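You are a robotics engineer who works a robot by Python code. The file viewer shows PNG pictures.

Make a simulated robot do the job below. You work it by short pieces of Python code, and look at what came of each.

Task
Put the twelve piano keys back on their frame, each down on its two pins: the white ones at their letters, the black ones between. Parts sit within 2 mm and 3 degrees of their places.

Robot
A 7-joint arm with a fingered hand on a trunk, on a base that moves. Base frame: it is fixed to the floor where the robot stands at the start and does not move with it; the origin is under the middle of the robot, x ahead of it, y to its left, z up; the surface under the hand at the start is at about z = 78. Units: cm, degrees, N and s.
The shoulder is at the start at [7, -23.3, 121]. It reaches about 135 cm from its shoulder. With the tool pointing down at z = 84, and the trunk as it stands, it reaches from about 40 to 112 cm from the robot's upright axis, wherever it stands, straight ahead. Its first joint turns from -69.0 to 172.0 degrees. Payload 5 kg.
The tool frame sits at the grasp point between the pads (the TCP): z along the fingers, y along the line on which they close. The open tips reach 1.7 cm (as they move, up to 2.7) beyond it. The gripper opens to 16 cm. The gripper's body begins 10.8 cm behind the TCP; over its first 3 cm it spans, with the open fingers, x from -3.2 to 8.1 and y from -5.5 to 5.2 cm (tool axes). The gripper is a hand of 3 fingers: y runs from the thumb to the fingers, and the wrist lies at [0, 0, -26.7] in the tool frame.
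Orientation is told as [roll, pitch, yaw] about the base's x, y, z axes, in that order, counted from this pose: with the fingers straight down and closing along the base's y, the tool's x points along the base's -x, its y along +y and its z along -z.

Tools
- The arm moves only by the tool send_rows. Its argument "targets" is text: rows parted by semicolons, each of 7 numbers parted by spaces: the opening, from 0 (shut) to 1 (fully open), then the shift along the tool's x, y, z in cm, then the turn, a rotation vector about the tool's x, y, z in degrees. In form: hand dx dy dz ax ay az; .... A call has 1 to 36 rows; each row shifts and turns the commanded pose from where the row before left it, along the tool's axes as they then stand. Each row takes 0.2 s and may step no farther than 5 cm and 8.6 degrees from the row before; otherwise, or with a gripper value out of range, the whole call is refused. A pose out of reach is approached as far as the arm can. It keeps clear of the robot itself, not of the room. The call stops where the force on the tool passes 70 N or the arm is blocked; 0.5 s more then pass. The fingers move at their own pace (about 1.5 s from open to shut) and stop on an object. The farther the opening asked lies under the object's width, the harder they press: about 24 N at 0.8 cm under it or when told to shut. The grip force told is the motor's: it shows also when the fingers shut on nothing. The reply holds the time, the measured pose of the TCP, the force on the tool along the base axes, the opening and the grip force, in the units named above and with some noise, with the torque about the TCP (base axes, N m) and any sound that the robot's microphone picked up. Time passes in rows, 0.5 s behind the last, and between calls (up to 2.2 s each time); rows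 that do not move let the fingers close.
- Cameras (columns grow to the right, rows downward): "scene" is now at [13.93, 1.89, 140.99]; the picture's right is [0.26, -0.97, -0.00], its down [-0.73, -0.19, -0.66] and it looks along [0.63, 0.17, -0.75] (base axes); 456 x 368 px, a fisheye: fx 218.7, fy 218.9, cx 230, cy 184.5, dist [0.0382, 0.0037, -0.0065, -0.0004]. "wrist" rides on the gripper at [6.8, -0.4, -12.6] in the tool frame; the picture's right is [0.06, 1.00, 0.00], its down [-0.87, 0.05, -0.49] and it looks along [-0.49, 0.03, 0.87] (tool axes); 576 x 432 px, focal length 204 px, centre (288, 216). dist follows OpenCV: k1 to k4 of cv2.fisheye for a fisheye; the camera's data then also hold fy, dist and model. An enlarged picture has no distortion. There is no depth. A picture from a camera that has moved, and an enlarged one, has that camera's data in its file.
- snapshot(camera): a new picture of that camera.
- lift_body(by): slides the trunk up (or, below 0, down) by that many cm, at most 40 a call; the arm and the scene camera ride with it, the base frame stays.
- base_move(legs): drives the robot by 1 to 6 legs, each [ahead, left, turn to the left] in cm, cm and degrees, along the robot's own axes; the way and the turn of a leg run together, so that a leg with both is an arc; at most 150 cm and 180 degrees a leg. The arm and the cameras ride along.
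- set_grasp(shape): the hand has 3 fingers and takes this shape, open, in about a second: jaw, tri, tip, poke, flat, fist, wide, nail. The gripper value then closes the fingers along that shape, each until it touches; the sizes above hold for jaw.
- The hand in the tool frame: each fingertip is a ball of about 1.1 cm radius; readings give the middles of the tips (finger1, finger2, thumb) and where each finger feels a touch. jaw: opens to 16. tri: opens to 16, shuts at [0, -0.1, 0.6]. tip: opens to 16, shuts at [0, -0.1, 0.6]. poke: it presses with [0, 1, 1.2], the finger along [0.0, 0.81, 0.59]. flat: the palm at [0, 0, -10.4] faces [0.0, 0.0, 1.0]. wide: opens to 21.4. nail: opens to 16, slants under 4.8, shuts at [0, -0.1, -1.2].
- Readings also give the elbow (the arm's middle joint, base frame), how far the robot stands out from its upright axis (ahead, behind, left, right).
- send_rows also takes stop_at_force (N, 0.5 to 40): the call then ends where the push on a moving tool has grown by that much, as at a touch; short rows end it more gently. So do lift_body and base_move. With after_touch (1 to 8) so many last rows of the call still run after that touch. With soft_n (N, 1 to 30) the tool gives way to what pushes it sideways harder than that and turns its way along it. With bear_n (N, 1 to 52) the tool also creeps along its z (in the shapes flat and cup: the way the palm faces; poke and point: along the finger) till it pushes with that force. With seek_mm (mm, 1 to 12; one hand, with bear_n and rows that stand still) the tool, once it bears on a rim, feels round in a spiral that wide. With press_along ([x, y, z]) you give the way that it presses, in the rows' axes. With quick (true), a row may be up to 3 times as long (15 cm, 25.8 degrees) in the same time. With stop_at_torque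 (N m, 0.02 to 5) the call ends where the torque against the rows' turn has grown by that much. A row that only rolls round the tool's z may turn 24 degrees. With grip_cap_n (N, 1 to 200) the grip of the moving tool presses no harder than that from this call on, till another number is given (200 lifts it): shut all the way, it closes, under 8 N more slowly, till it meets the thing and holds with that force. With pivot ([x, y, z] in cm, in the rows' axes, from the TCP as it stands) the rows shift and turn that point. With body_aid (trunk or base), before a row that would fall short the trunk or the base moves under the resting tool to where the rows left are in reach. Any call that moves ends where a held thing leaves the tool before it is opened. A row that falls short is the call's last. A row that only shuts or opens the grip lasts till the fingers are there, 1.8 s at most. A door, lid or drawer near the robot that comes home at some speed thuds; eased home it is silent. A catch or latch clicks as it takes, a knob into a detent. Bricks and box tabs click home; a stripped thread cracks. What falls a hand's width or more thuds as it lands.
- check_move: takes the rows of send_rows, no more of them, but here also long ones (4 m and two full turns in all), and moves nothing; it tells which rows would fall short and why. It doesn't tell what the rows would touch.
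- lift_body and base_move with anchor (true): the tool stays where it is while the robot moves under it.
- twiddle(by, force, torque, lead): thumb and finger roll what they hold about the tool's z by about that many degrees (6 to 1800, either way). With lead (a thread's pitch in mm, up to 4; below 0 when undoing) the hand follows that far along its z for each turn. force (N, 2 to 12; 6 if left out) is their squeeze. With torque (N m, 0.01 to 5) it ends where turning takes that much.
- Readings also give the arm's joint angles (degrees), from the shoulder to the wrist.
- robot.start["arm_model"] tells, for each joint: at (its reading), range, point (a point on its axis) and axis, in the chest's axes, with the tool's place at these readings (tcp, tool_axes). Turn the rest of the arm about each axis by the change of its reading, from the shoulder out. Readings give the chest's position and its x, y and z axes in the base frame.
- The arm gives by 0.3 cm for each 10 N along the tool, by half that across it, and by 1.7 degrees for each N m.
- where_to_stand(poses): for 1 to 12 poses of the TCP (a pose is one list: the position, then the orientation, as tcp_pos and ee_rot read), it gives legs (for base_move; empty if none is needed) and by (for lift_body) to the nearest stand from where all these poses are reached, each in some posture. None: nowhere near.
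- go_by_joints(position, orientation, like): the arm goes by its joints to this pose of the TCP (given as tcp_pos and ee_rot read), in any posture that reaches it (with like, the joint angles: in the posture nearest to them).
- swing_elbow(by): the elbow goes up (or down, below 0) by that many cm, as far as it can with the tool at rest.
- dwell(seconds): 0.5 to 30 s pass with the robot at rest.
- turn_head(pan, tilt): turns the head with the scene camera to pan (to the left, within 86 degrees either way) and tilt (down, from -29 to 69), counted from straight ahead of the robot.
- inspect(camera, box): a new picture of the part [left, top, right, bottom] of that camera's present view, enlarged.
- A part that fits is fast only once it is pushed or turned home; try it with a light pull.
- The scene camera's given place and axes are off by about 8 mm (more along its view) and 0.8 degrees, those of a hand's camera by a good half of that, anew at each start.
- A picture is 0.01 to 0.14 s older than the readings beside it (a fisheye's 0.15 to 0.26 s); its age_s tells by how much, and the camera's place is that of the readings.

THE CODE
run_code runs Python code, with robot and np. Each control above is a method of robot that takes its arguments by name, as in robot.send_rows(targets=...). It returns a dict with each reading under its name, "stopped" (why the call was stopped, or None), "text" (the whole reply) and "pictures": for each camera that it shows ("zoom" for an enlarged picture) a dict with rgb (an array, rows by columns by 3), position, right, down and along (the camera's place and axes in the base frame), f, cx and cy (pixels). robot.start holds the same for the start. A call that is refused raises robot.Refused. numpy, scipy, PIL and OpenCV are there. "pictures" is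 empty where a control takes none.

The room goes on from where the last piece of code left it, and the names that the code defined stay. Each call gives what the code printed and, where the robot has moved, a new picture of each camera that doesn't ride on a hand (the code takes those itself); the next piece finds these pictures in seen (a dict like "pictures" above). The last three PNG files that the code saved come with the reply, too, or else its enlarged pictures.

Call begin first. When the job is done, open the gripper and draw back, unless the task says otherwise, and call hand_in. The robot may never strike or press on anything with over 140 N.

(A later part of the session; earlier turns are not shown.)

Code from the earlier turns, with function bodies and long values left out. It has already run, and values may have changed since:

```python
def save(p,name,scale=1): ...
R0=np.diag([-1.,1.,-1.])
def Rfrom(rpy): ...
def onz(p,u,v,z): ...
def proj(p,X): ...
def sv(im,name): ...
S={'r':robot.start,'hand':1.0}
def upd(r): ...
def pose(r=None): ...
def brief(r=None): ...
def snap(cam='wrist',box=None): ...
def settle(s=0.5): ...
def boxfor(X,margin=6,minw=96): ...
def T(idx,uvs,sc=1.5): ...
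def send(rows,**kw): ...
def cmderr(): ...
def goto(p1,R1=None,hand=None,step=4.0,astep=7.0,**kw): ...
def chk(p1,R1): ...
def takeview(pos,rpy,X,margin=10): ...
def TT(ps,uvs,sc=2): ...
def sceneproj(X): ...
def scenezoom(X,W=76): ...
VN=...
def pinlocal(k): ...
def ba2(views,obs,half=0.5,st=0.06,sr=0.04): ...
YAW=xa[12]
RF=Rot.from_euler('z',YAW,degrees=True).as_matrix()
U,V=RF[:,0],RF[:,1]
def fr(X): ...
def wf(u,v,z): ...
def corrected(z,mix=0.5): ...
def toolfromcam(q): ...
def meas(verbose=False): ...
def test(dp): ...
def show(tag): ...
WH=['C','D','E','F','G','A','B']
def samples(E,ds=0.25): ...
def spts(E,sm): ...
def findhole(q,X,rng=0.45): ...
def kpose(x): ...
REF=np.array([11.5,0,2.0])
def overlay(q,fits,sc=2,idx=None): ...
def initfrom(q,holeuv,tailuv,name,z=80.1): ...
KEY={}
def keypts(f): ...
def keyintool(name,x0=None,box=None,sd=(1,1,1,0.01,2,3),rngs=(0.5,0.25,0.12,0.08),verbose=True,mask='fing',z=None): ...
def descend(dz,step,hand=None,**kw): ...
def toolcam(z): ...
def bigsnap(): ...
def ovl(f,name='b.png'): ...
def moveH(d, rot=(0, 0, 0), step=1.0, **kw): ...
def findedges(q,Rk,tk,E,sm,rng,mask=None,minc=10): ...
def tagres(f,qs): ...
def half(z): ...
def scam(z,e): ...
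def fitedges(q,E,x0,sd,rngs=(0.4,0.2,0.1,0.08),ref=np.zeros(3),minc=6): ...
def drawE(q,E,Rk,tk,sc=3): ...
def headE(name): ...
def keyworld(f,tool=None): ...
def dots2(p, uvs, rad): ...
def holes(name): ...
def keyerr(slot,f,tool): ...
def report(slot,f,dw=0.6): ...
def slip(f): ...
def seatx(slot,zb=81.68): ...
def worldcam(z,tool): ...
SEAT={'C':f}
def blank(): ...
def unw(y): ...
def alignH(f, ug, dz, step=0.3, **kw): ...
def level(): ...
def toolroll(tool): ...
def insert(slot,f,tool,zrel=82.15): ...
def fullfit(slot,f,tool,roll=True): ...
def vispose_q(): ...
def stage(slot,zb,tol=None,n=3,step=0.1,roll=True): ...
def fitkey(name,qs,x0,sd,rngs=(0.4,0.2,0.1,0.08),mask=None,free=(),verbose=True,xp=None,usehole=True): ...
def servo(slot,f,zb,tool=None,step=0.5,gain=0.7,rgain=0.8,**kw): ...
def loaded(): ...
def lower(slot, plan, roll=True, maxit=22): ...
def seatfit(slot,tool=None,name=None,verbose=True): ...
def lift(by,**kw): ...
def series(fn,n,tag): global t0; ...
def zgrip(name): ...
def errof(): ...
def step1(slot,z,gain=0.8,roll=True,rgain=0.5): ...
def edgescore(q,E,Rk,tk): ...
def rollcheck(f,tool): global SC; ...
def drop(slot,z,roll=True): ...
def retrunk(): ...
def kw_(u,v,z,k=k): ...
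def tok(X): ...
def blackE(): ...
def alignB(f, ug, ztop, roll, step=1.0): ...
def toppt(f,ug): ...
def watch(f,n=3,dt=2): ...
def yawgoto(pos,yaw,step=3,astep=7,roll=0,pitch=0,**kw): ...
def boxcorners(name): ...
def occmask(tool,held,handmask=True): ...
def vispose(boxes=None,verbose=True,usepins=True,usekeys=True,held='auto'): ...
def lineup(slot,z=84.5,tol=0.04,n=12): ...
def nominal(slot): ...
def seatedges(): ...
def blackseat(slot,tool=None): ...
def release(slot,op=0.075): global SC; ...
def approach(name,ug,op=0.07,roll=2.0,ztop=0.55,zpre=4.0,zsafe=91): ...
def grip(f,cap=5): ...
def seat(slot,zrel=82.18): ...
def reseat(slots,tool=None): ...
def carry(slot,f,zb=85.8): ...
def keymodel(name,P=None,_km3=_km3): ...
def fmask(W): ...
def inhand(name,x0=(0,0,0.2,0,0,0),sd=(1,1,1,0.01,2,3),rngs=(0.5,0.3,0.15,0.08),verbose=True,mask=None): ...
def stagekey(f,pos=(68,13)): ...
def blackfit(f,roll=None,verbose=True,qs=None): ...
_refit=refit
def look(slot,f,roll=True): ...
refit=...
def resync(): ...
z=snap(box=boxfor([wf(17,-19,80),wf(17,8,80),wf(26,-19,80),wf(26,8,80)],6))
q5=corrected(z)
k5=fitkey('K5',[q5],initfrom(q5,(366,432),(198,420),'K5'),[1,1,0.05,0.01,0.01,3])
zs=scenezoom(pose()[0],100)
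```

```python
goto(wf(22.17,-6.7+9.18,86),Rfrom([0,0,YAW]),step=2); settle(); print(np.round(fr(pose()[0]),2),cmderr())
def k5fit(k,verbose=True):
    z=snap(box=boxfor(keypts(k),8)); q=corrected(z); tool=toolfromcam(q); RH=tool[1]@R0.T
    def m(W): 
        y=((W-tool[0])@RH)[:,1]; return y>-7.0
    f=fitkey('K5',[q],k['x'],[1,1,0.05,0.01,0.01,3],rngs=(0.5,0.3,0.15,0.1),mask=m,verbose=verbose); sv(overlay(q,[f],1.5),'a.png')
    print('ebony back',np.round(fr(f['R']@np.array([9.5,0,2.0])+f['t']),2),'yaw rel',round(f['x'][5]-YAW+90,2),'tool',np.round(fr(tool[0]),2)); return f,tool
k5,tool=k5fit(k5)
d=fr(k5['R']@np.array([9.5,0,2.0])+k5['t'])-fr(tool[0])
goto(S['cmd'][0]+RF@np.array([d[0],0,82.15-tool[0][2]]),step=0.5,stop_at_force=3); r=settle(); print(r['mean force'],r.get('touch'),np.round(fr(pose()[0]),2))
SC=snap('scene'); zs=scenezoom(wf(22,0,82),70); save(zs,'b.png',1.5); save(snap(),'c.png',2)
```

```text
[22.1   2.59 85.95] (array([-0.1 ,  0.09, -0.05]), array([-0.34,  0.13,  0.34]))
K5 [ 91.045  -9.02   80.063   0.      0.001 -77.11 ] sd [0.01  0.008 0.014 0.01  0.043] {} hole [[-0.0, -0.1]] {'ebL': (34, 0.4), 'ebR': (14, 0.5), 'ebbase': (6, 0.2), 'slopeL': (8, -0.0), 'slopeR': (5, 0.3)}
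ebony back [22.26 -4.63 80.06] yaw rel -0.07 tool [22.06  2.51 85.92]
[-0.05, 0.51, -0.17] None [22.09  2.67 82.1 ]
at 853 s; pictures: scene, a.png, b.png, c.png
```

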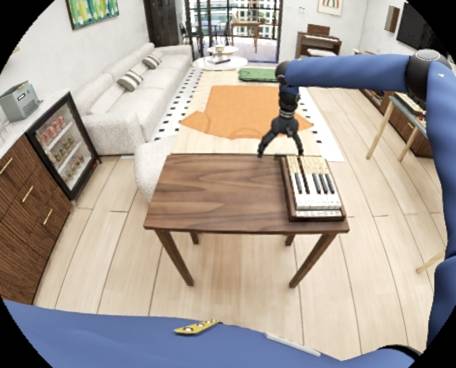

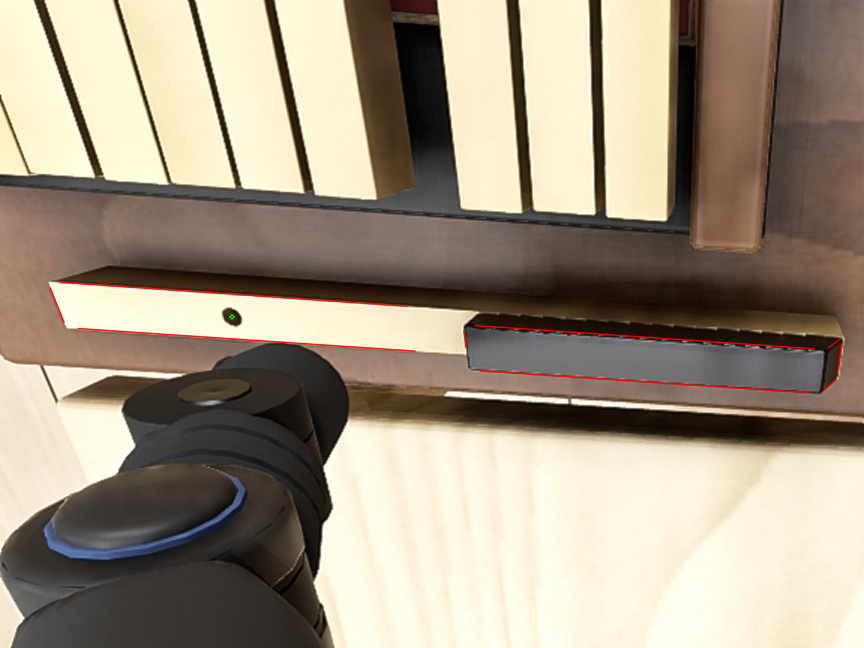

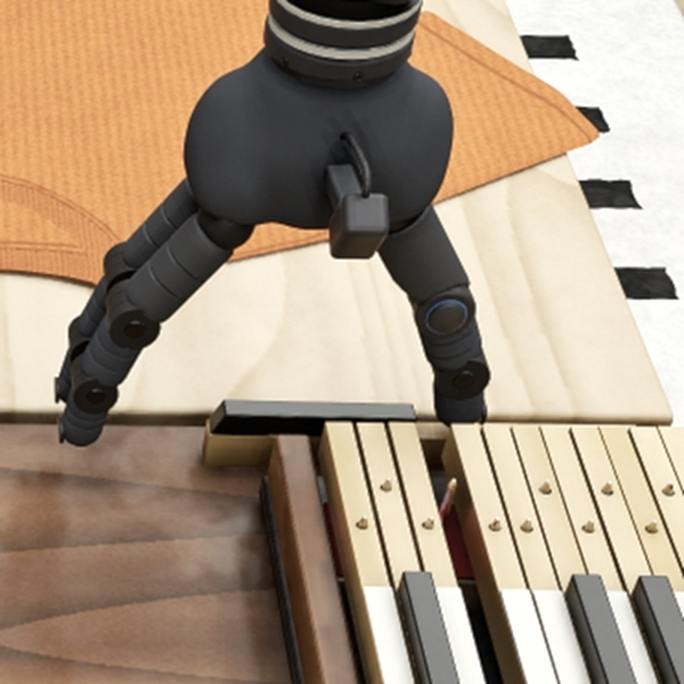

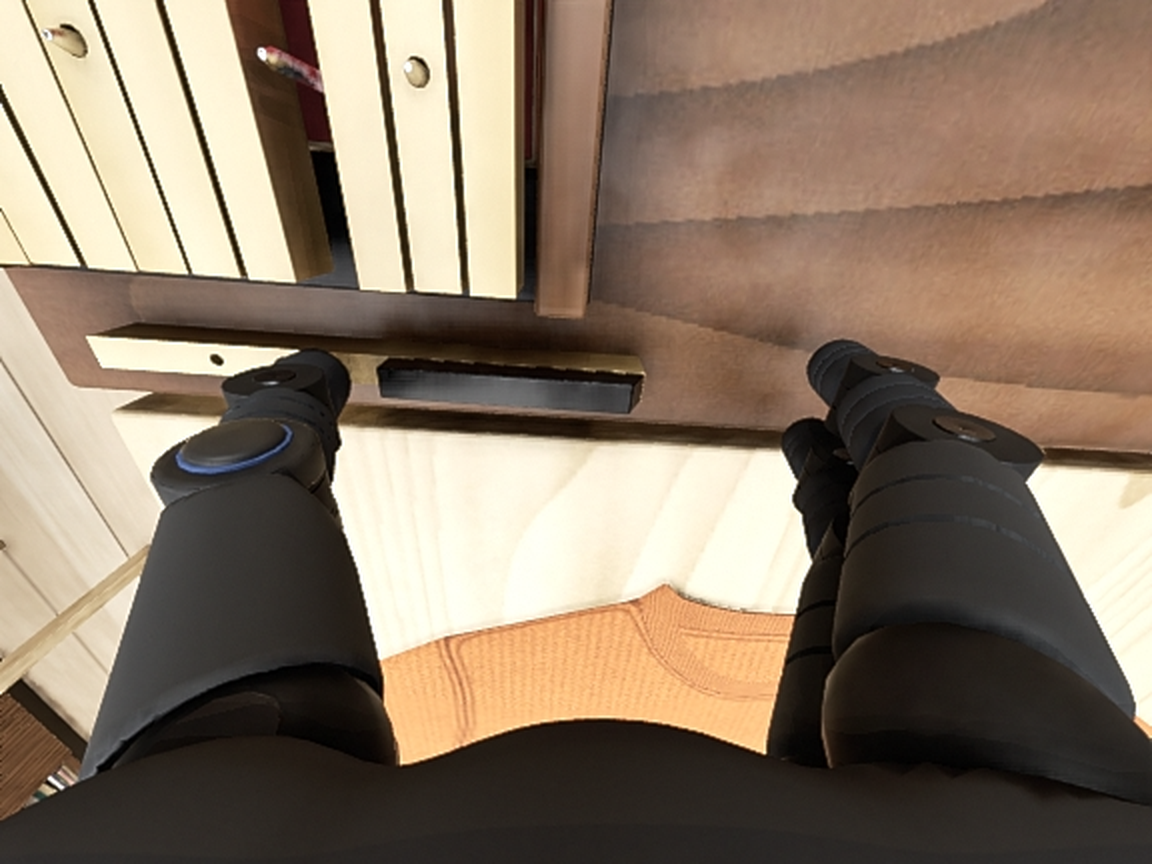

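```python
def shiftkey(k,d):
    x=k['x'].copy(); x[:3]+=d; Rk,t=kpose(x); return dict(k,x=x,R=Rk,t=t-Rk@REF)
for i,dv in enumerate((3.0,4.0,4.5)):
    goto(S['cmd'][0]+V*dv,step=0.4,stop_at_force=4); r=settle(); print(r['mean force'],r.get('touch'))
    vb=fr(pose()[0])[1]-9.18+1.16; cur=fr(k5['R']@np.array([9.5,0,2.0])+k5['t'])[1]
    k5,tool=k5fit(shiftkey(k5,V*(vb-cur)))
    if abs(k5['x'][5]-YAW+90)>4 or abs(fr(k5['x'][:3])[0]-22.2)>0.6: break
SC=snap('scene'); zs=scenezoom(wf(22,6,82),80); save(zs,'b.png',1.5)
```

```text
[-0.08, -0.07, 0.04] None
K5 [ 90.625  -6.943  80.059   0.      0.001 -77.447] sd [0.01  0.009 0.012 0.01  0.053] {} hole [[0.0, -0.0]] {'ebL': (30, -0.3), 'ebR': (26, -0.8), 'ebbase': (6, 0.3), 'slopeL': (8, -0.4), 'slopeR': (1, 0.0)}
ebony back [22.33 -2.51 80.06] yaw rel -0.4 tool [22.31  5.66 82.01]
[-0.28, 0.03, 0.04] None
K5 [ 89.636  -3.364  80.055  -0.      0.001 -77.051] sd [0.01  0.009 0.012 0.01  0.052] {} hole [[0.0, 0.0]] {'ebL': (30, -0.5), 'ebR': (23, -2.0), 'ebbase': (6, 0.3), 'slopeL': (8, -0.3), 'slopeR': (1, 0.0)}
ebony back [22.15  1.2  80.06] yaw rel -0.01 tool [22.12  9.44 82.13]
[0.18, -0.38, 0.32] None
K5 [ 88.524   1.252  80.089  -0.      0.001 -76.835] sd [0.01  0.009 0.012 0.01  0.053] {} hole [[0.0, 0.1]] {'ebL': (28, -0.5), 'ebR': (22, -2.0), 'ebbase': (6, 0.3), 'slopeL': (8, -0.3)}
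ebony back [22.1   5.94 80.09] yaw rel 0.21 tool [22.1  14.2  82.14]
at 862 s; pictures: scene, a.png, b.png
```

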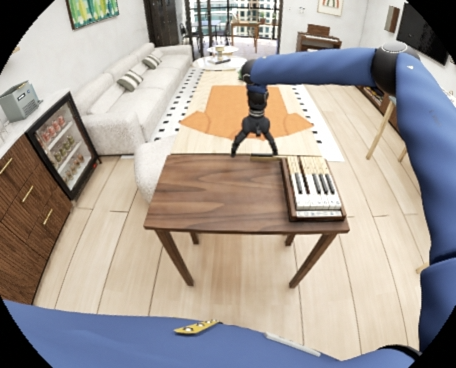

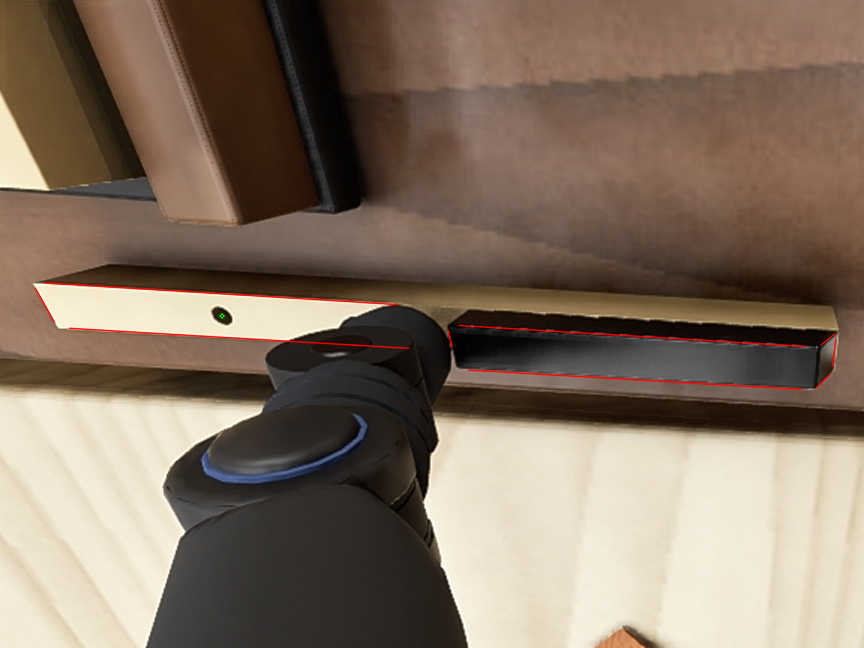

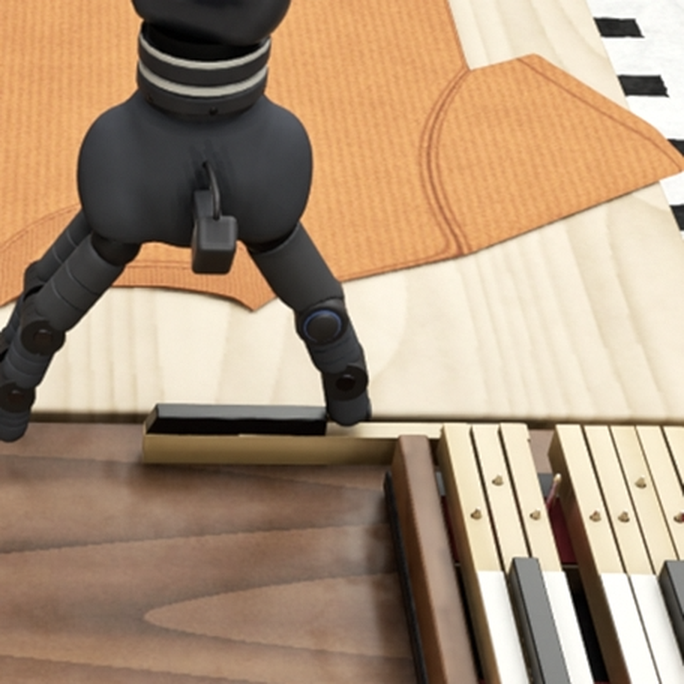

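```python
goto(S['cmd'][0]-V*0.7,step=0.4); goto(S['cmd'][0]+[0,0,9],step=2); settle(); resync()
KEY['K5']=k5
r=upd(robot.set_grasp(shape='nail')); S['hand']=1.0; send([[0.2,0,0,0,0,0,0]])
G=k5['R']@np.array([7.4,0,3.2])+k5['t']; print(chk(G-[0,0,0.5],Rfrom([0,0,k5['x'][5]])))
fK=approach('K5',7.4,roll=1.5); print(S['r']['joint angles'],cmderr())
```

```text
every row is in reach
fingertips at the last pose, as now bent (base frame): [[89.5, 7.4, 81.8], [90.3, 4.5, 81.9], [84.5, 4.7, 82.0]]
K5 [ 4.095  0.194 -4.549 -0.088  0.076  0.176] sd [0.012 0.008 0.023 0.187 0.038] {} hole [[0.1, 0.0]] {'woodL': (35, 0.1), 'ebL': (34, 0.3), 'woodR': (35, 0.2), 'ebR': (34, -0.1), 'ebbase': (6, 0.1), 'tail': (7, -0.0), 'slopeL': (8, -0.2), 'slopeR': (8, -0.2), 'ebback': (3, 0.1)}
  grip point [-0.001  0.047  0.107] yaw 0.08 touch None F [-0.14, -0.16, -0.14] w 1.11 [-1.3, 0.1, -76.7]
  grip point [0.    0.076 0.04 ] yaw 0.08 touch None F [0.17, 0.09, 0.67] w 1.11 [-1.3, 0.1, -76.7]
[ 4.1   -0.052 -0.611  1.5    0.008  0.08 ] {'woodL': (30, -0.0), 'ebL': (14, -0.3), 'woodR': (30, 0.1), 'ebR': (14, -0.3), 'ebbase': (6, -0.0), 'tail': (7, 0.0), 'slopeL': (8, 0.1), 'slopeR': (8, -0.0), 'ebback': (3, -0.0)}
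[102.4, 6.5, -118.2, 74.4, -67.8, 19.6, 145.1] (array([-0.25, -0.05, -0.28]), array([-0.14,  0.18,  0.38]))
at 881 s; pictures: scene, a.png, b.png
```

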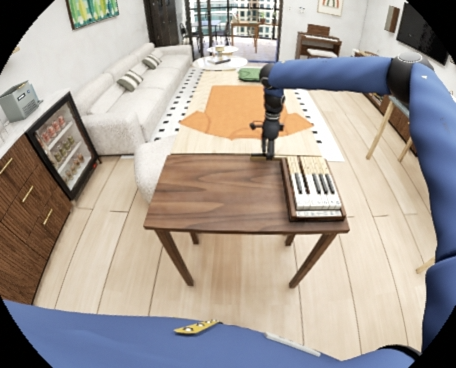

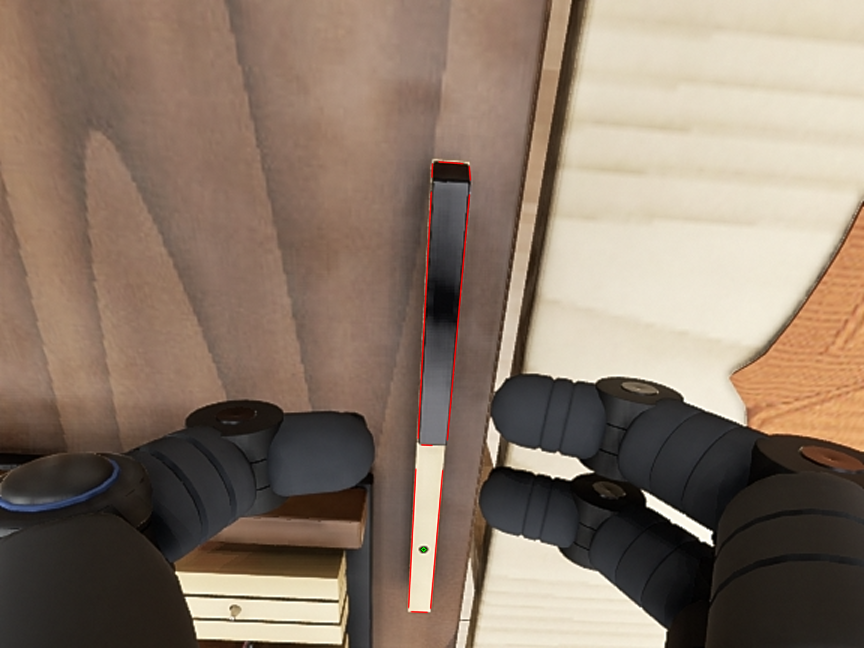

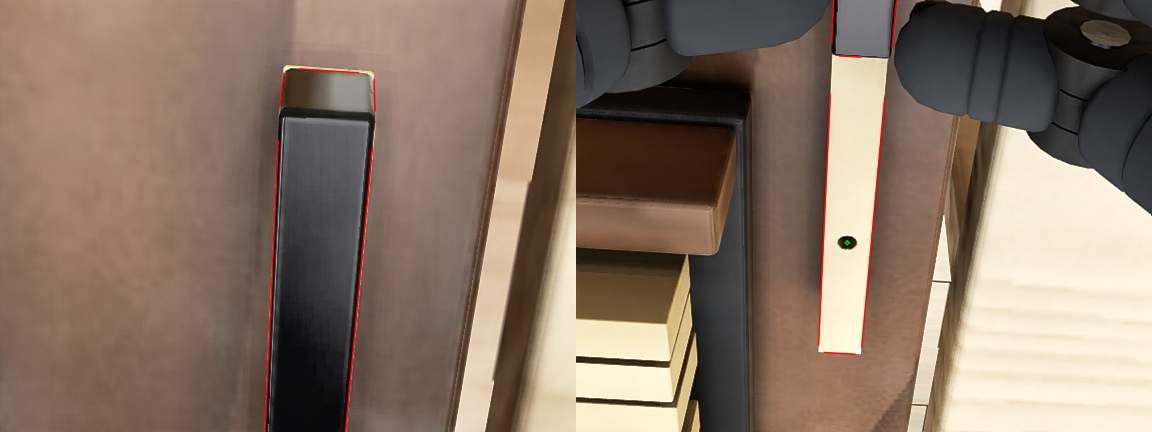

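```python
_r=refit; refit=_refit
try:
    fK=grip(fK,5.5); goto(S['cmd'][0]+V*12.5,step=1.0); fK=stagekey(fK,(70,16))
finally: refit=_r
print(cmderr()); resync()
```

```text
closed w 0.46 g 5.4 touch [[1.54, 0.55, -0.27], [-1.54, 0.47, -0.29], [0.07, -0.75, -0.19]] [0.43, -0.05, 0.75]
K5 [ 4.1   -0.125 -0.658  0.388  0.163  0.06 ] sd [0.004 0.003 0.006 0.069 0.019] {} hole [[0.0, 0.0]] {'woodL': (30, 0.0), 'ebL': (14, -0.4), 'woodR': (30, 0.0), 'ebR': (14, -0.2), 'ebbase': (6, -0.0), 'tail': (7, 0.0), 'slopeL': (8, 0.1), 'slopeR': (8, -0.1), 'ebback': (3, -0.0)}
K5 [ 4.1   -0.125 -0.658  0.371  0.162  0.062] sd [0.004 0.003 0.006 0.069 0.019] {} hole [[0.0, 0.0]] {'woodL': (30, 0.0), 'ebL': (14, -0.4), 'woodR': (30, 0.1), 'ebR': (14, -0.2), 'ebbase': (6, -0.0), 'tail': (7, 0.0), 'slopeL': (8, 0.1), 'slopeR': (8, -0.1), 'ebback': (3, -0.0)}
  lifted 0.46 [0.13, -0.04, -0.57]
K5 [ 4.102 -0.135 -0.654  0.264 -0.188 -0.058] sd [0.004 0.003 0.006 0.071 0.021] {} hole [[0.0, 0.0]] {'woodL': (30, 0.1), 'ebL': (14, -0.1), 'woodR': (30, -0.1), 'ebR': (15, -0.1), 'ebbase': (6, 0.2), 'tail': (7, 0.1), 'slopeL': (8, -0.7), 'slopeR': (8, -0.6), 'ebback': (3, 0.2)}
K5 [ 4.101 -0.133 -0.654  0.527 -0.207 -0.075] sd [0.004 0.003 0.006 0.072 0.021] {} hole [[0.0, 0.1]] {'woodL': (30, 0.1), 'ebL': (14, 0.0), 'woodR': (30, -0.1), 'ebR': (15, -0.2), 'ebbase': (6, 0.2), 'tail': (7, 0.1), 'slopeL': (8, -0.6), 'slopeR': (8, -0.6), 'ebback': (3, 0.2)}
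staged top [-0.   -0.14  0.53] 0.44 [[1.74, 0.7, -0.29], [-1.46, 0.47, -0.23], [-0.16, -0.71, -0.17]]
(array([-0.22,  0.06, -0.03]), array([-0.37,  0.22,  0.44]))
at 900 s; pictures: scene, b.png
```

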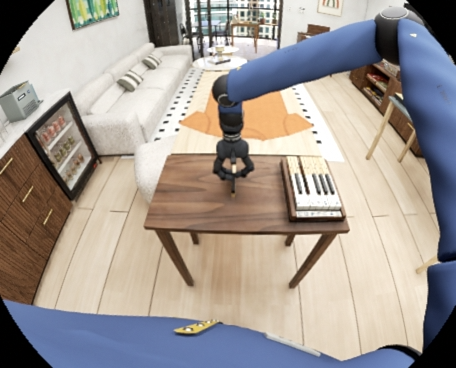

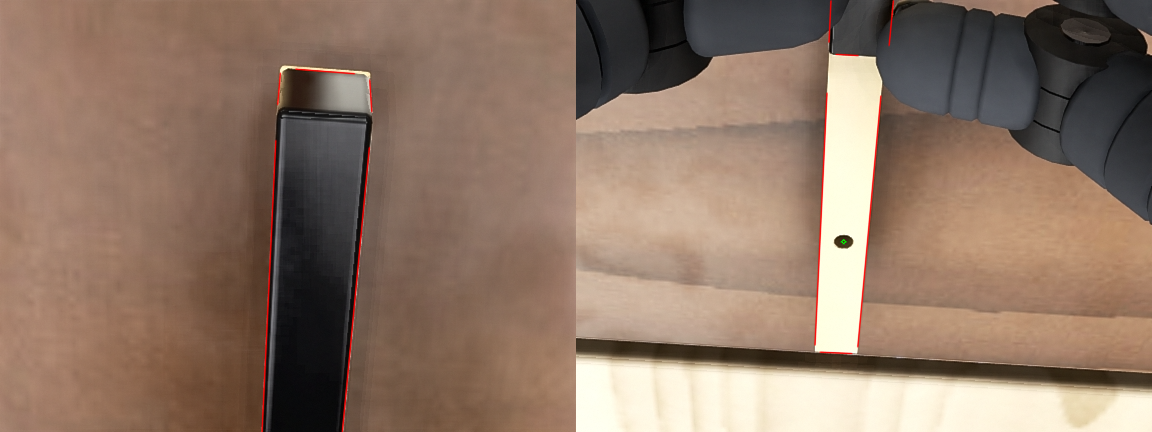

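```python
S['cmd']=pose()
carry('D#',fK,85.7); ok=lineup('D#'); print(ok); ovl(S['f']); print(S['f']['eb'],np.round(toppt(S['f'],7.4),2),S['r']['ee_rot'],S['vis']['el'])
sv(np.hstack([overlay(q,[v for k,v in SEAT.items() if '#' not in k],1) for q in S['vis']['qs']]),'a.png')
```

```text
D# pins 0 sd [0.017 0.014] front [ 0.    0.25 85.65] back [ 0.    0.21 85.66] nose 0.26 | inhand [ 4.11 -0.12 -0.65  2.71 -0.   -0.26] wroll 2.1 (0.66) F [-0.23, -0.14, -0.55] w 0.44 dz [ 0.03 -0.01]
D# pins 0 sd [0.021 0.013] front [ 0.05  0.01 84.91] back [ 0.05 -0.01 84.92] nose 0.01 | inhand [ 4.11 -0.13 -0.65  1.75 -0.04 -0.18] wroll -0.5 (0.69) F [-0.14, -0.12, -0.33] w 0.44 dz [-0.01  0.  ]
D# pins 0 sd [0.021 0.013] front [ 0.02 -0.12 84.45] back [ 0.02 -0.14 84.47] nose -0.12 | inhand [ 4.11 -0.13 -0.65  1.53 -0.04 -0.15] wroll -0.7 (0.67) F [0.12, -0.14, -0.38] w 0.44 dz [-0.  0.]
D# pins 0 sd [0.02  0.017] front [-0.02 -0.   84.52] back [-0.02 -0.01 84.52] nose 0.00 | inhand [ 4.11 -0.13 -0.65  1.54 -0.05 -0.16] wroll -0.0 (0.66) F [0.19, -0.2, -0.52] w 0.44 dz [-0.  0.]
True
{'ebbase': 0.0, 'ebback': 0.0, 'ebL1': 0.0, 'ebL2': -0.0, 'ebR': -0.2, 'hole': True} [ 0.   -0.15  0.54] [-1.7, -0.1, 12.9] ['Chead', 'Civ', 'Civ', 'Chead', 'Cseam', 'Ehead', 'Ehead', 'Eiv', 'Eiv', 'Eseam', 'Bhead', 'Biv', 'Biv', 'Bseam', 'Ghead', 'Ghead', 'Gseam', 'Dhead', 'Div', 'Div', 'Dhead', 'Dseam', 'Ahead', 'Ahead', 'Aseam', 'Fhead', 'Fiv', 'Fiv', 'Fhead', 'Fiv', 'Fiv', 'Fseam', 'Cwood', 'Cwood', 'Ctail', 'Ewood', 'Ewood', 'Etail', 'Gwood', 'Gwood', 'Gwood', 'Gtail', 'Dwood', 'Dtail', 'Awood', 'Awood', 'Atail', 'Fwood', 'Fwood', 'Fwood', 'Fwood', 'Ftail']
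at 914 s; pictures: scene, c.png, b.png, a.png
```

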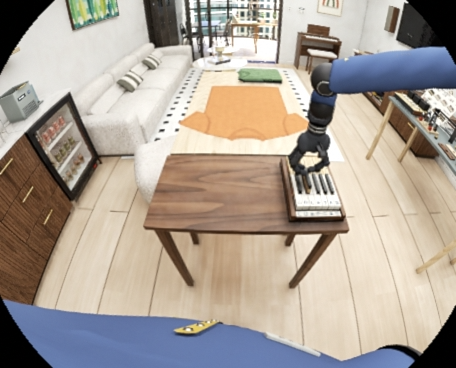

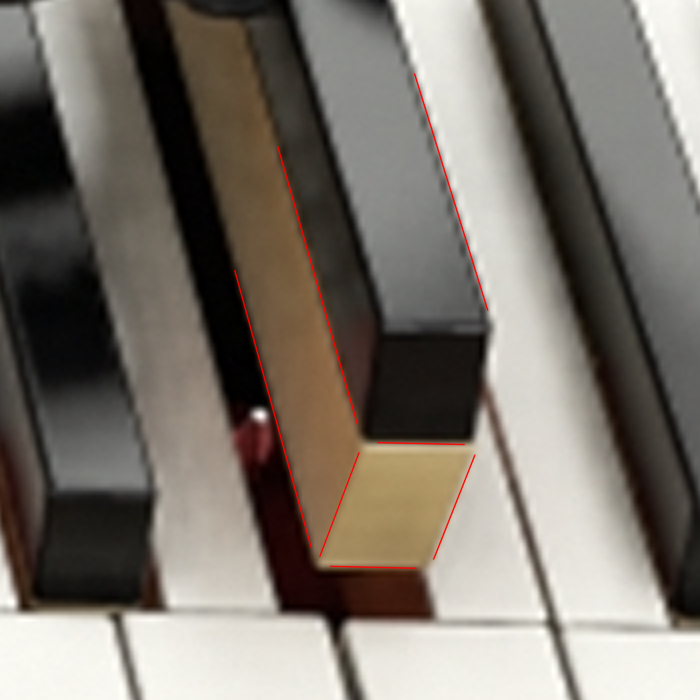

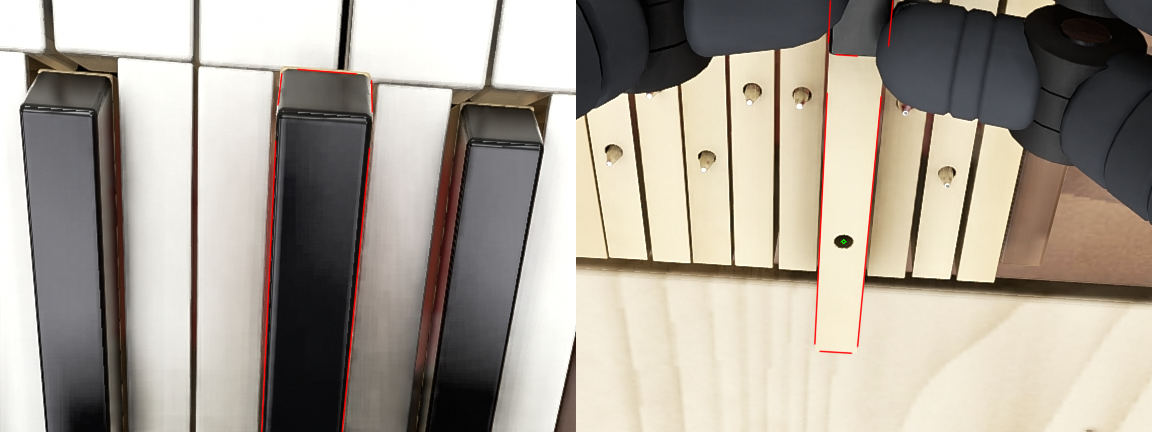

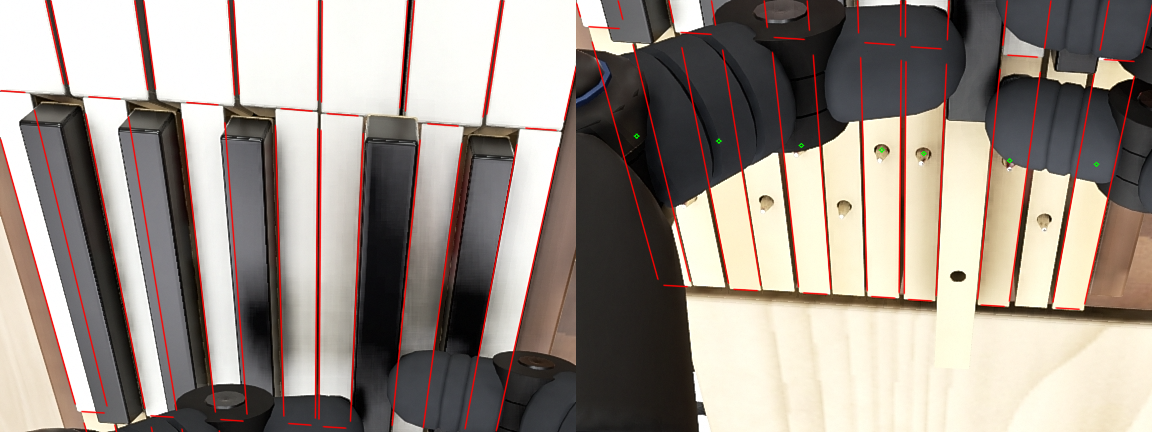

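```python
f=seat('D#',82.2)
```

```text
D# pins 0 sd [0.014 0.012] front [-0.03 -0.01 83.52] back [-0.03 -0.02 83.52] nose -0.01 | inhand [ 4.11 -0.13 -0.66  1.54  0.   -0.11] wroll -0.2 (0.00) F [0.11, 0.35, -0.1] w 0.45 dz [ 0.   -0.01]
D# pins 0 sd [0.018 0.012] front [-0.   -0.02 82.22] back [-0.   -0.03 82.31] nose -0.02 | inhand [ 4.1  -0.13 -0.62  1.54 -0.44 -0.14] wroll -0.1 (0.00) F [-0.09, 0.46, -0.23] w 0.45 dz [-0.03  0.07]
True
released 1.08 None [-0.12, -0.01, 0.05]
black seat D# height over nominal {'ebony back': -0.03, 'tail': -0.01}
at 922 s; pictures: scene, a.png, b.png
```

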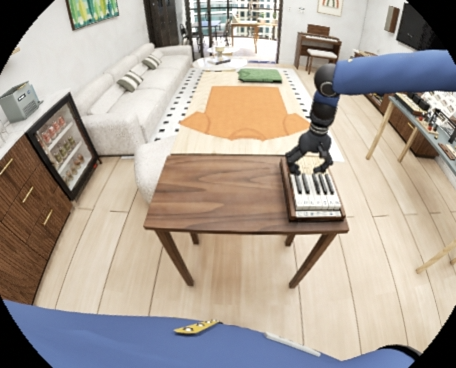

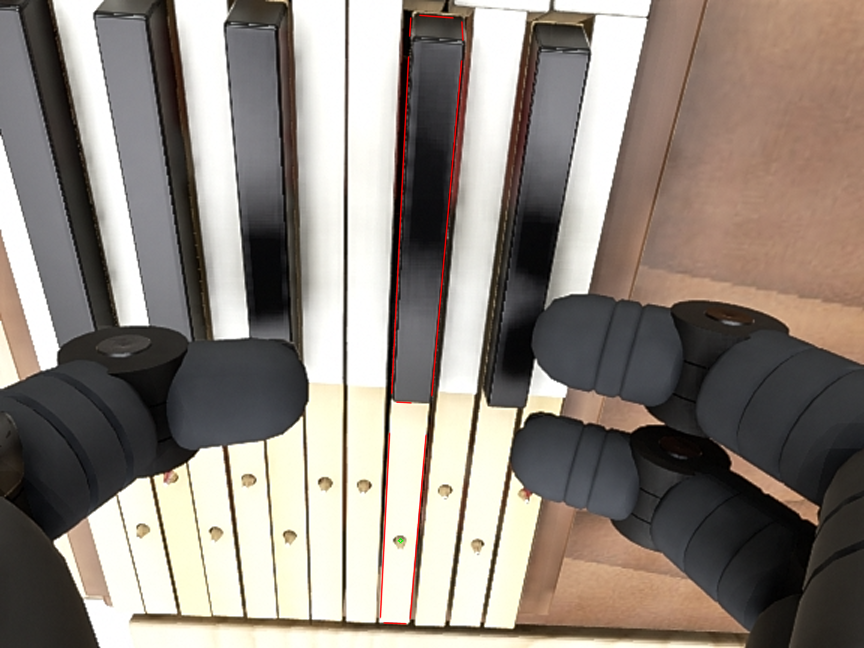

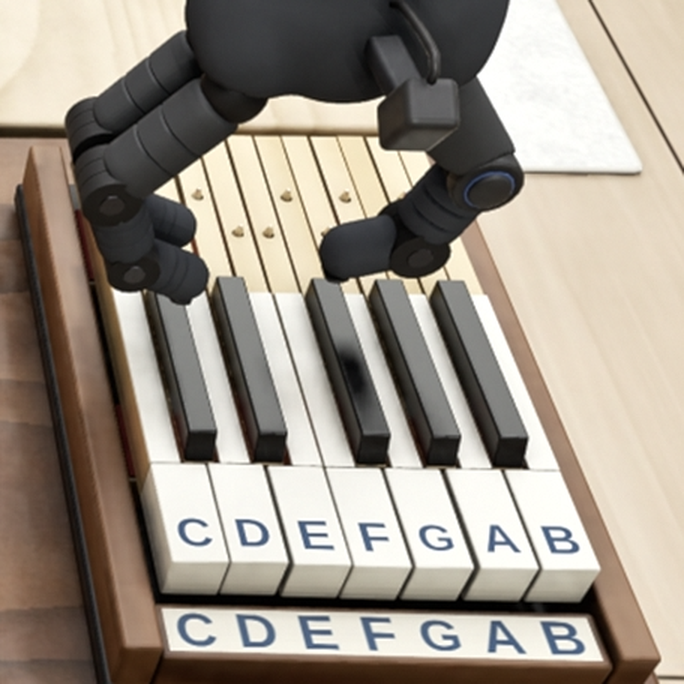

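```python
goto(S['cmd'][0]+[0,0,4],step=2); r=upd(robot.set_grasp(shape='jaw')); S['hand']=1.0; settle(); resync()
A=np.array
def heights(q,kind):
    out={}
    for s_ in VN:
        f0=nominal(s_); b='#' in s_
        if kind=='front':
            if b: E=[(A([0.36,-.35,3.17]),A([0.36,.35,3.17]),A([0,0,1.]),1,'x')]
            else:
                vh=-0.504-2.35*WH.index(s_)-VN[s_]; E=[(A([0.02,vh-.8,0.02]),A([0.02,vh+.8,0.02]),A([0,0,1.]),1,'x')]
        else:
            L=20.5 if b else 26; E=[(A([L,-.4,2.]),A([L,.4,2.]),A([0,0,1.]),1,'x')]
        sm=[(0,t) for t in np.linspace(0,1,9)]; uv,n2,ok=findedges(q,f0['R'],f0['t'],E,sm,0.45,None,6); W=spts(E,sm)@f0['R'].T+f0['t']
        s=((proj(q,W+[0,0,0.1])-proj(q,W))*n2).sum(1)/0.1; dz=((uv-proj(q,W))*n2).sum(1)/s
        out[s_]=round(float(np.median(dz[ok])),2) if ok.any() else None
    return out
print(chk(wf(-15,-7.5,91),Rfrom([0,-25,YAW])))
goto(wf(-15,-7.5,91),Rfrom([0,-25,YAW]),step=3); settle(); brief()
z=snap(box=boxfor([wf(-8,2,81),wf(-8,-17,81),wf(12,2,85),wf(12,-17,85)],4)); q=corrected(z); print('front',heights(q,'front')); save(z,'a.png',2)
goto(wf(5,-7.5,96),Rfrom([0,0,YAW]),step=3); yawgoto(wf(20,-7.5,96),YAW+180); 
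print(chk(wf(27,-7.5,91),Rfrom([0,-25,YAW+180])))
goto(wf(27,-7.5,91),Rfrom([0,-25,YAW+180]),step=3); settle(); brief()
z=snap(box=boxfor([wf(19,2,81),wf(19,-17,81),wf(5,2,85),wf(5,-17,85)],4)); q=corrected(z); print('tails',heights(q,'tail')); save(z,'b.png',2)
```

```text
would fall short: row 2 (row 2: joint 4 at its end (1 is at the shoulder); short by 2.8 cm and 3.0 degrees; the last pose is in reach with the trunk moved by 15.0 cm; with body_aid the robot looks for a place from which the rows are in reach)
fingertips at the last pose, as now bent (base frame): [[51.8, -9.6, 89.8], [54.4, -9.0, 91.0], [57.1, -27.2, 90.5]]
t 927.1 pos [57.36, -17.12, 90.86] rot [0.2, -21.8, 12.8] F [0.5, 0.2, 0.2] M [0.04, 0.04, -0.03] w 15.99 g 0.1 stop None
front {'C': 0.0, 'C#': 0.07, 'D': 0.05, 'D#': -0.02, 'E': -0.02, 'F': -0.06, 'F#': 0.1, 'G': -0.03, 'G#': 0.09, 'A': 0.01, 'A#': 0.09, 'B': 0.02}
would fall short: row 2 (row 2: joint 3, 5 at its end (1 is at the shoulder); short by 4.2 cm and 12.0 degrees; the last pose is in reach with the trunk moved by 10.0 cm; with body_aid the robot looks for a place from which the rows are in reach)
fingertips at the last pose, as now bent (base frame): [[101.2, -16.5, 87.4], [98.7, -17.1, 88.8], [95.9, 1.0, 88.2]]
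t 937.1 pos [95.02, -8.53, 91.17] rot [-0.1, -16.2, -167.2] F [0.9, -0.1, -0.1] M [-0.02, 0.0, 0.03] w 15.99 g 0.1 stop None
tails {'C': -0.01, 'C#': 0.02, 'D': -0.05, 'D#': 0.02, 'E': 0.0, 'F': 0.04, 'F#': 0.03, 'G': 0.02, 'G#': 0.04, 'A': -0.01, 'A#': 0.03, 'B': -0.03}
at 937 s; pictures: scene, a.png, b.png
```

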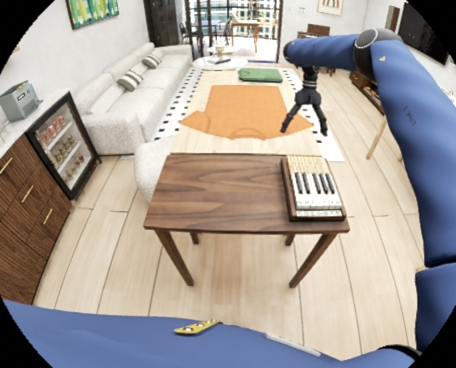

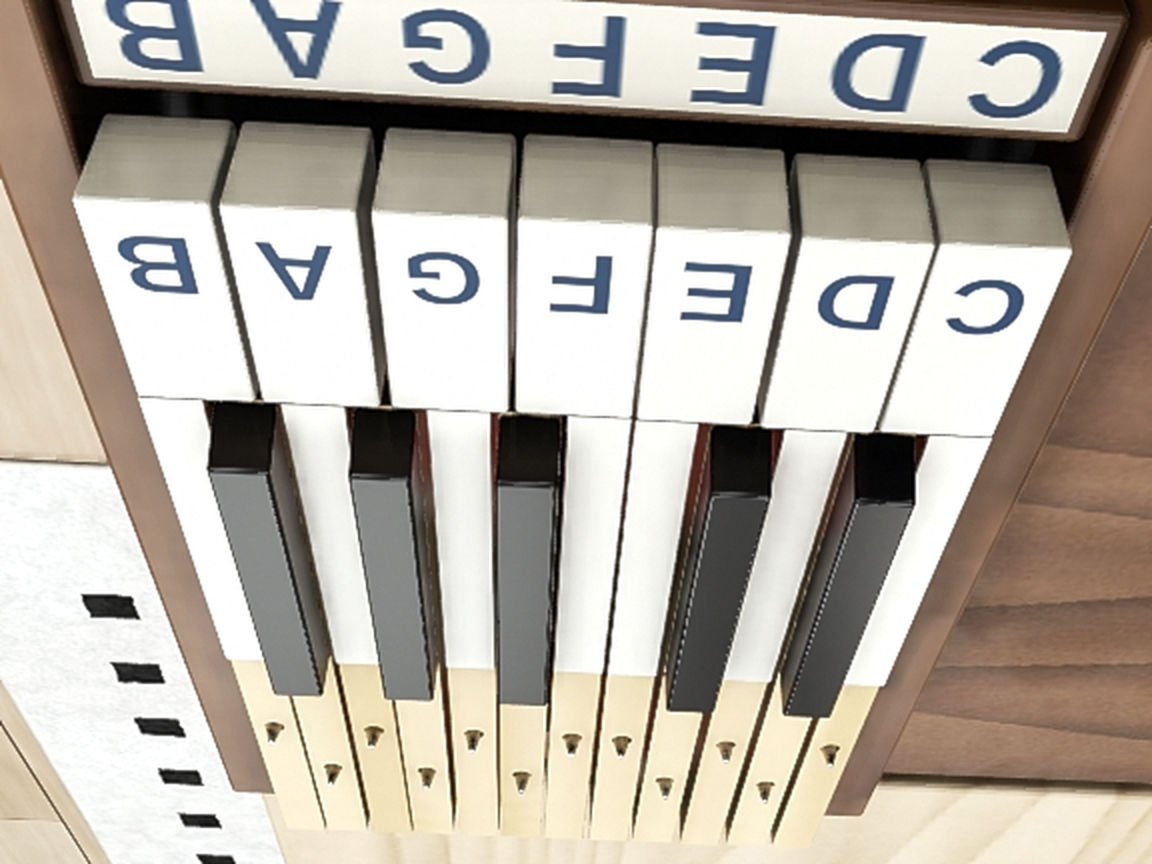

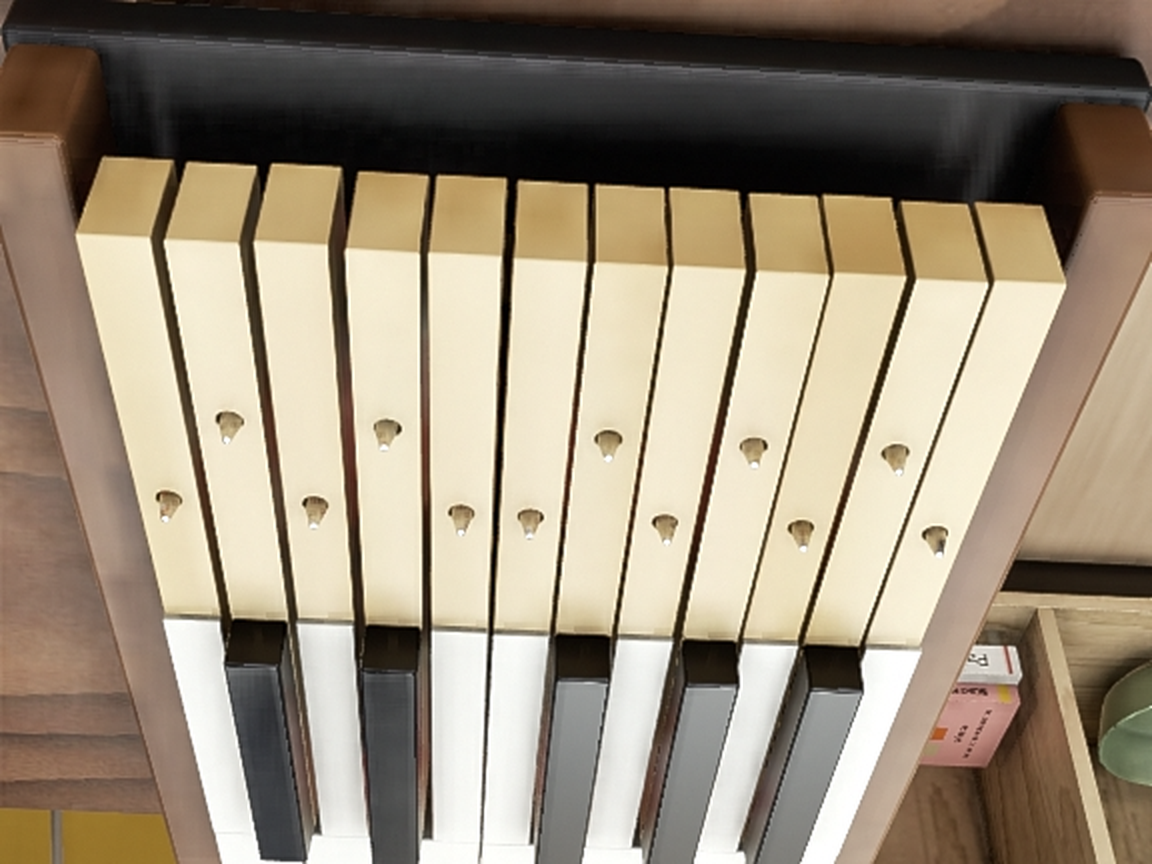

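```python
S['cmd']=pose()
print(pose()[0])
r=goto(pose()[0]+np.array([0,0,12.]),step=2)
print(pose()[0])
try:
    print(r['text'])
except Exception as e:
    print(e)
```

```text
[95.02 -8.53 91.17]
[94.89 -8.58 96.03]
clock: 938.7
tcp_pos: [94.89, -8.58, 96.03]
ee_rot: [-0.3, -15.3, -167.2]
contact_force: [-0.2, -0.1, -0.1]
moment: [0.0, 0.01, 0.0]
width: 15.99
grasp_force: 0.1
shape: jaw
fingertips: [[1.51, 9.12, 0.54], [-1.52, 9.17, 0.56], [0.02, -9.21, 0.52]]
joint angles: [110.5, -3.6, -144.6, 45.0, -83.6, 60.5, -159.6]
elbow: [60.32, -17.55, 137.71]
out of reach, approached as far as the arm can: row 3 (row 3: joint 3, 5 at its end (1 is at the shoulder); short by 1.1 cm and 1.0 degrees)
joints allow a turn about the tool's z of: [330.0, -10.0]
trunk travel left (down, up): [-60.0, 34.0]
robot x, y, heading: [0.34, 0.21, -0.3]
stands out: [108.0, 28.0, 28.0, 31.0]
chest position: [0.81, -0.22, 120.79]
chest axes: [[1.0, 0.0, -0.0059], [0.0, 1.0, 0.0017], [0.0059, -0.0017, 1.0]]
head pan, tilt: [15.0, 48.7]
at 939 s; pictures: scene
```

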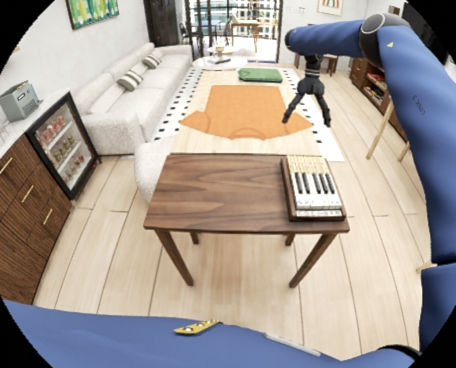

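```python
r=robot.lift_body(by=12)
print(r['text'])
S['cmd']=pose()
import inspect as _i
print(pose()[0])
SC=snap('scene'); save(scenezoom(wf(3,-7.5,83),70),'a.png',1.5)
```

```text
clock: 940.8
tcp_pos: [94.89, -8.55, 108.03]
ee_rot: [-0.3, -15.3, -167.2]
contact_force: [0.3, -1.1, 0.1]
moment: [0.02, 0.04, -0.06]
width: 15.99
grasp_force: 0.1
shape: jaw
fingertips: [[1.51, 9.12, 0.54], [-1.52, 9.17, 0.56], [0.02, -9.21, 0.52]]
joint angles: [110.6, -3.6, -144.6, 45.2, -83.6, 60.6, -159.5]
elbow: [60.21, -17.7, 149.46]
trunk travel left (down, up): [-72.0, 22.0]
robot x, y, heading: [0.34, 0.21, -0.3]
stands out: [108.1, 28.0, 28.0, 31.0]
chest position: [0.7, -0.21, 132.64]
chest axes: [[1.0, 0.0, -0.0061], [0.0, 1.0, 0.0017], [0.0061, -0.0017, 1.0]]
head pan, tilt: [15.0, 48.7]
[94.89 -8.58 96.03]
at 941 s; pictures: scene, a.png
```

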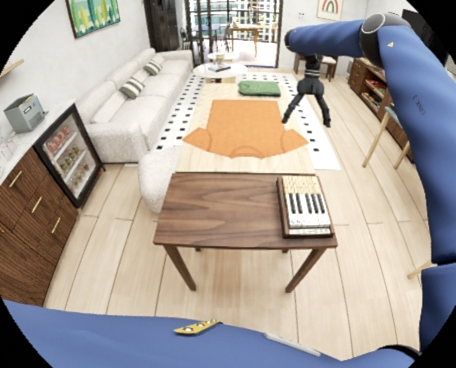

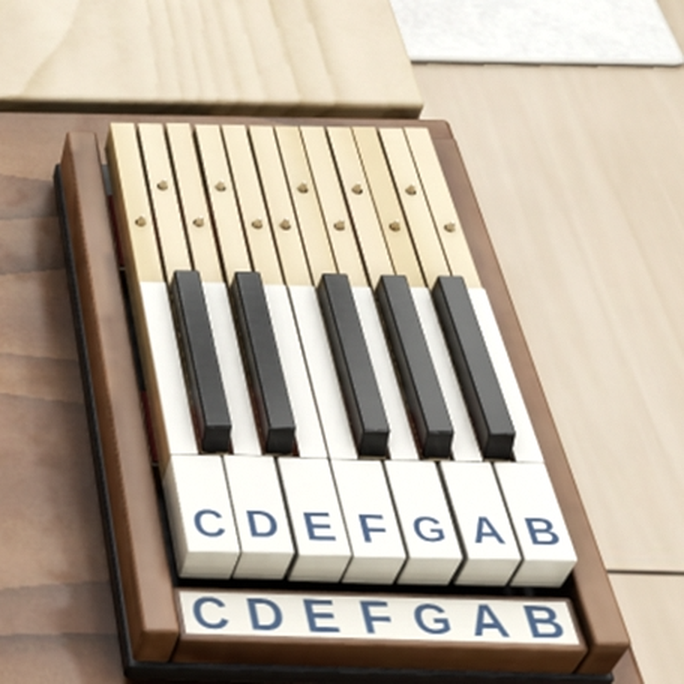

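Request:
hand_in()

```text
Handed in.
```

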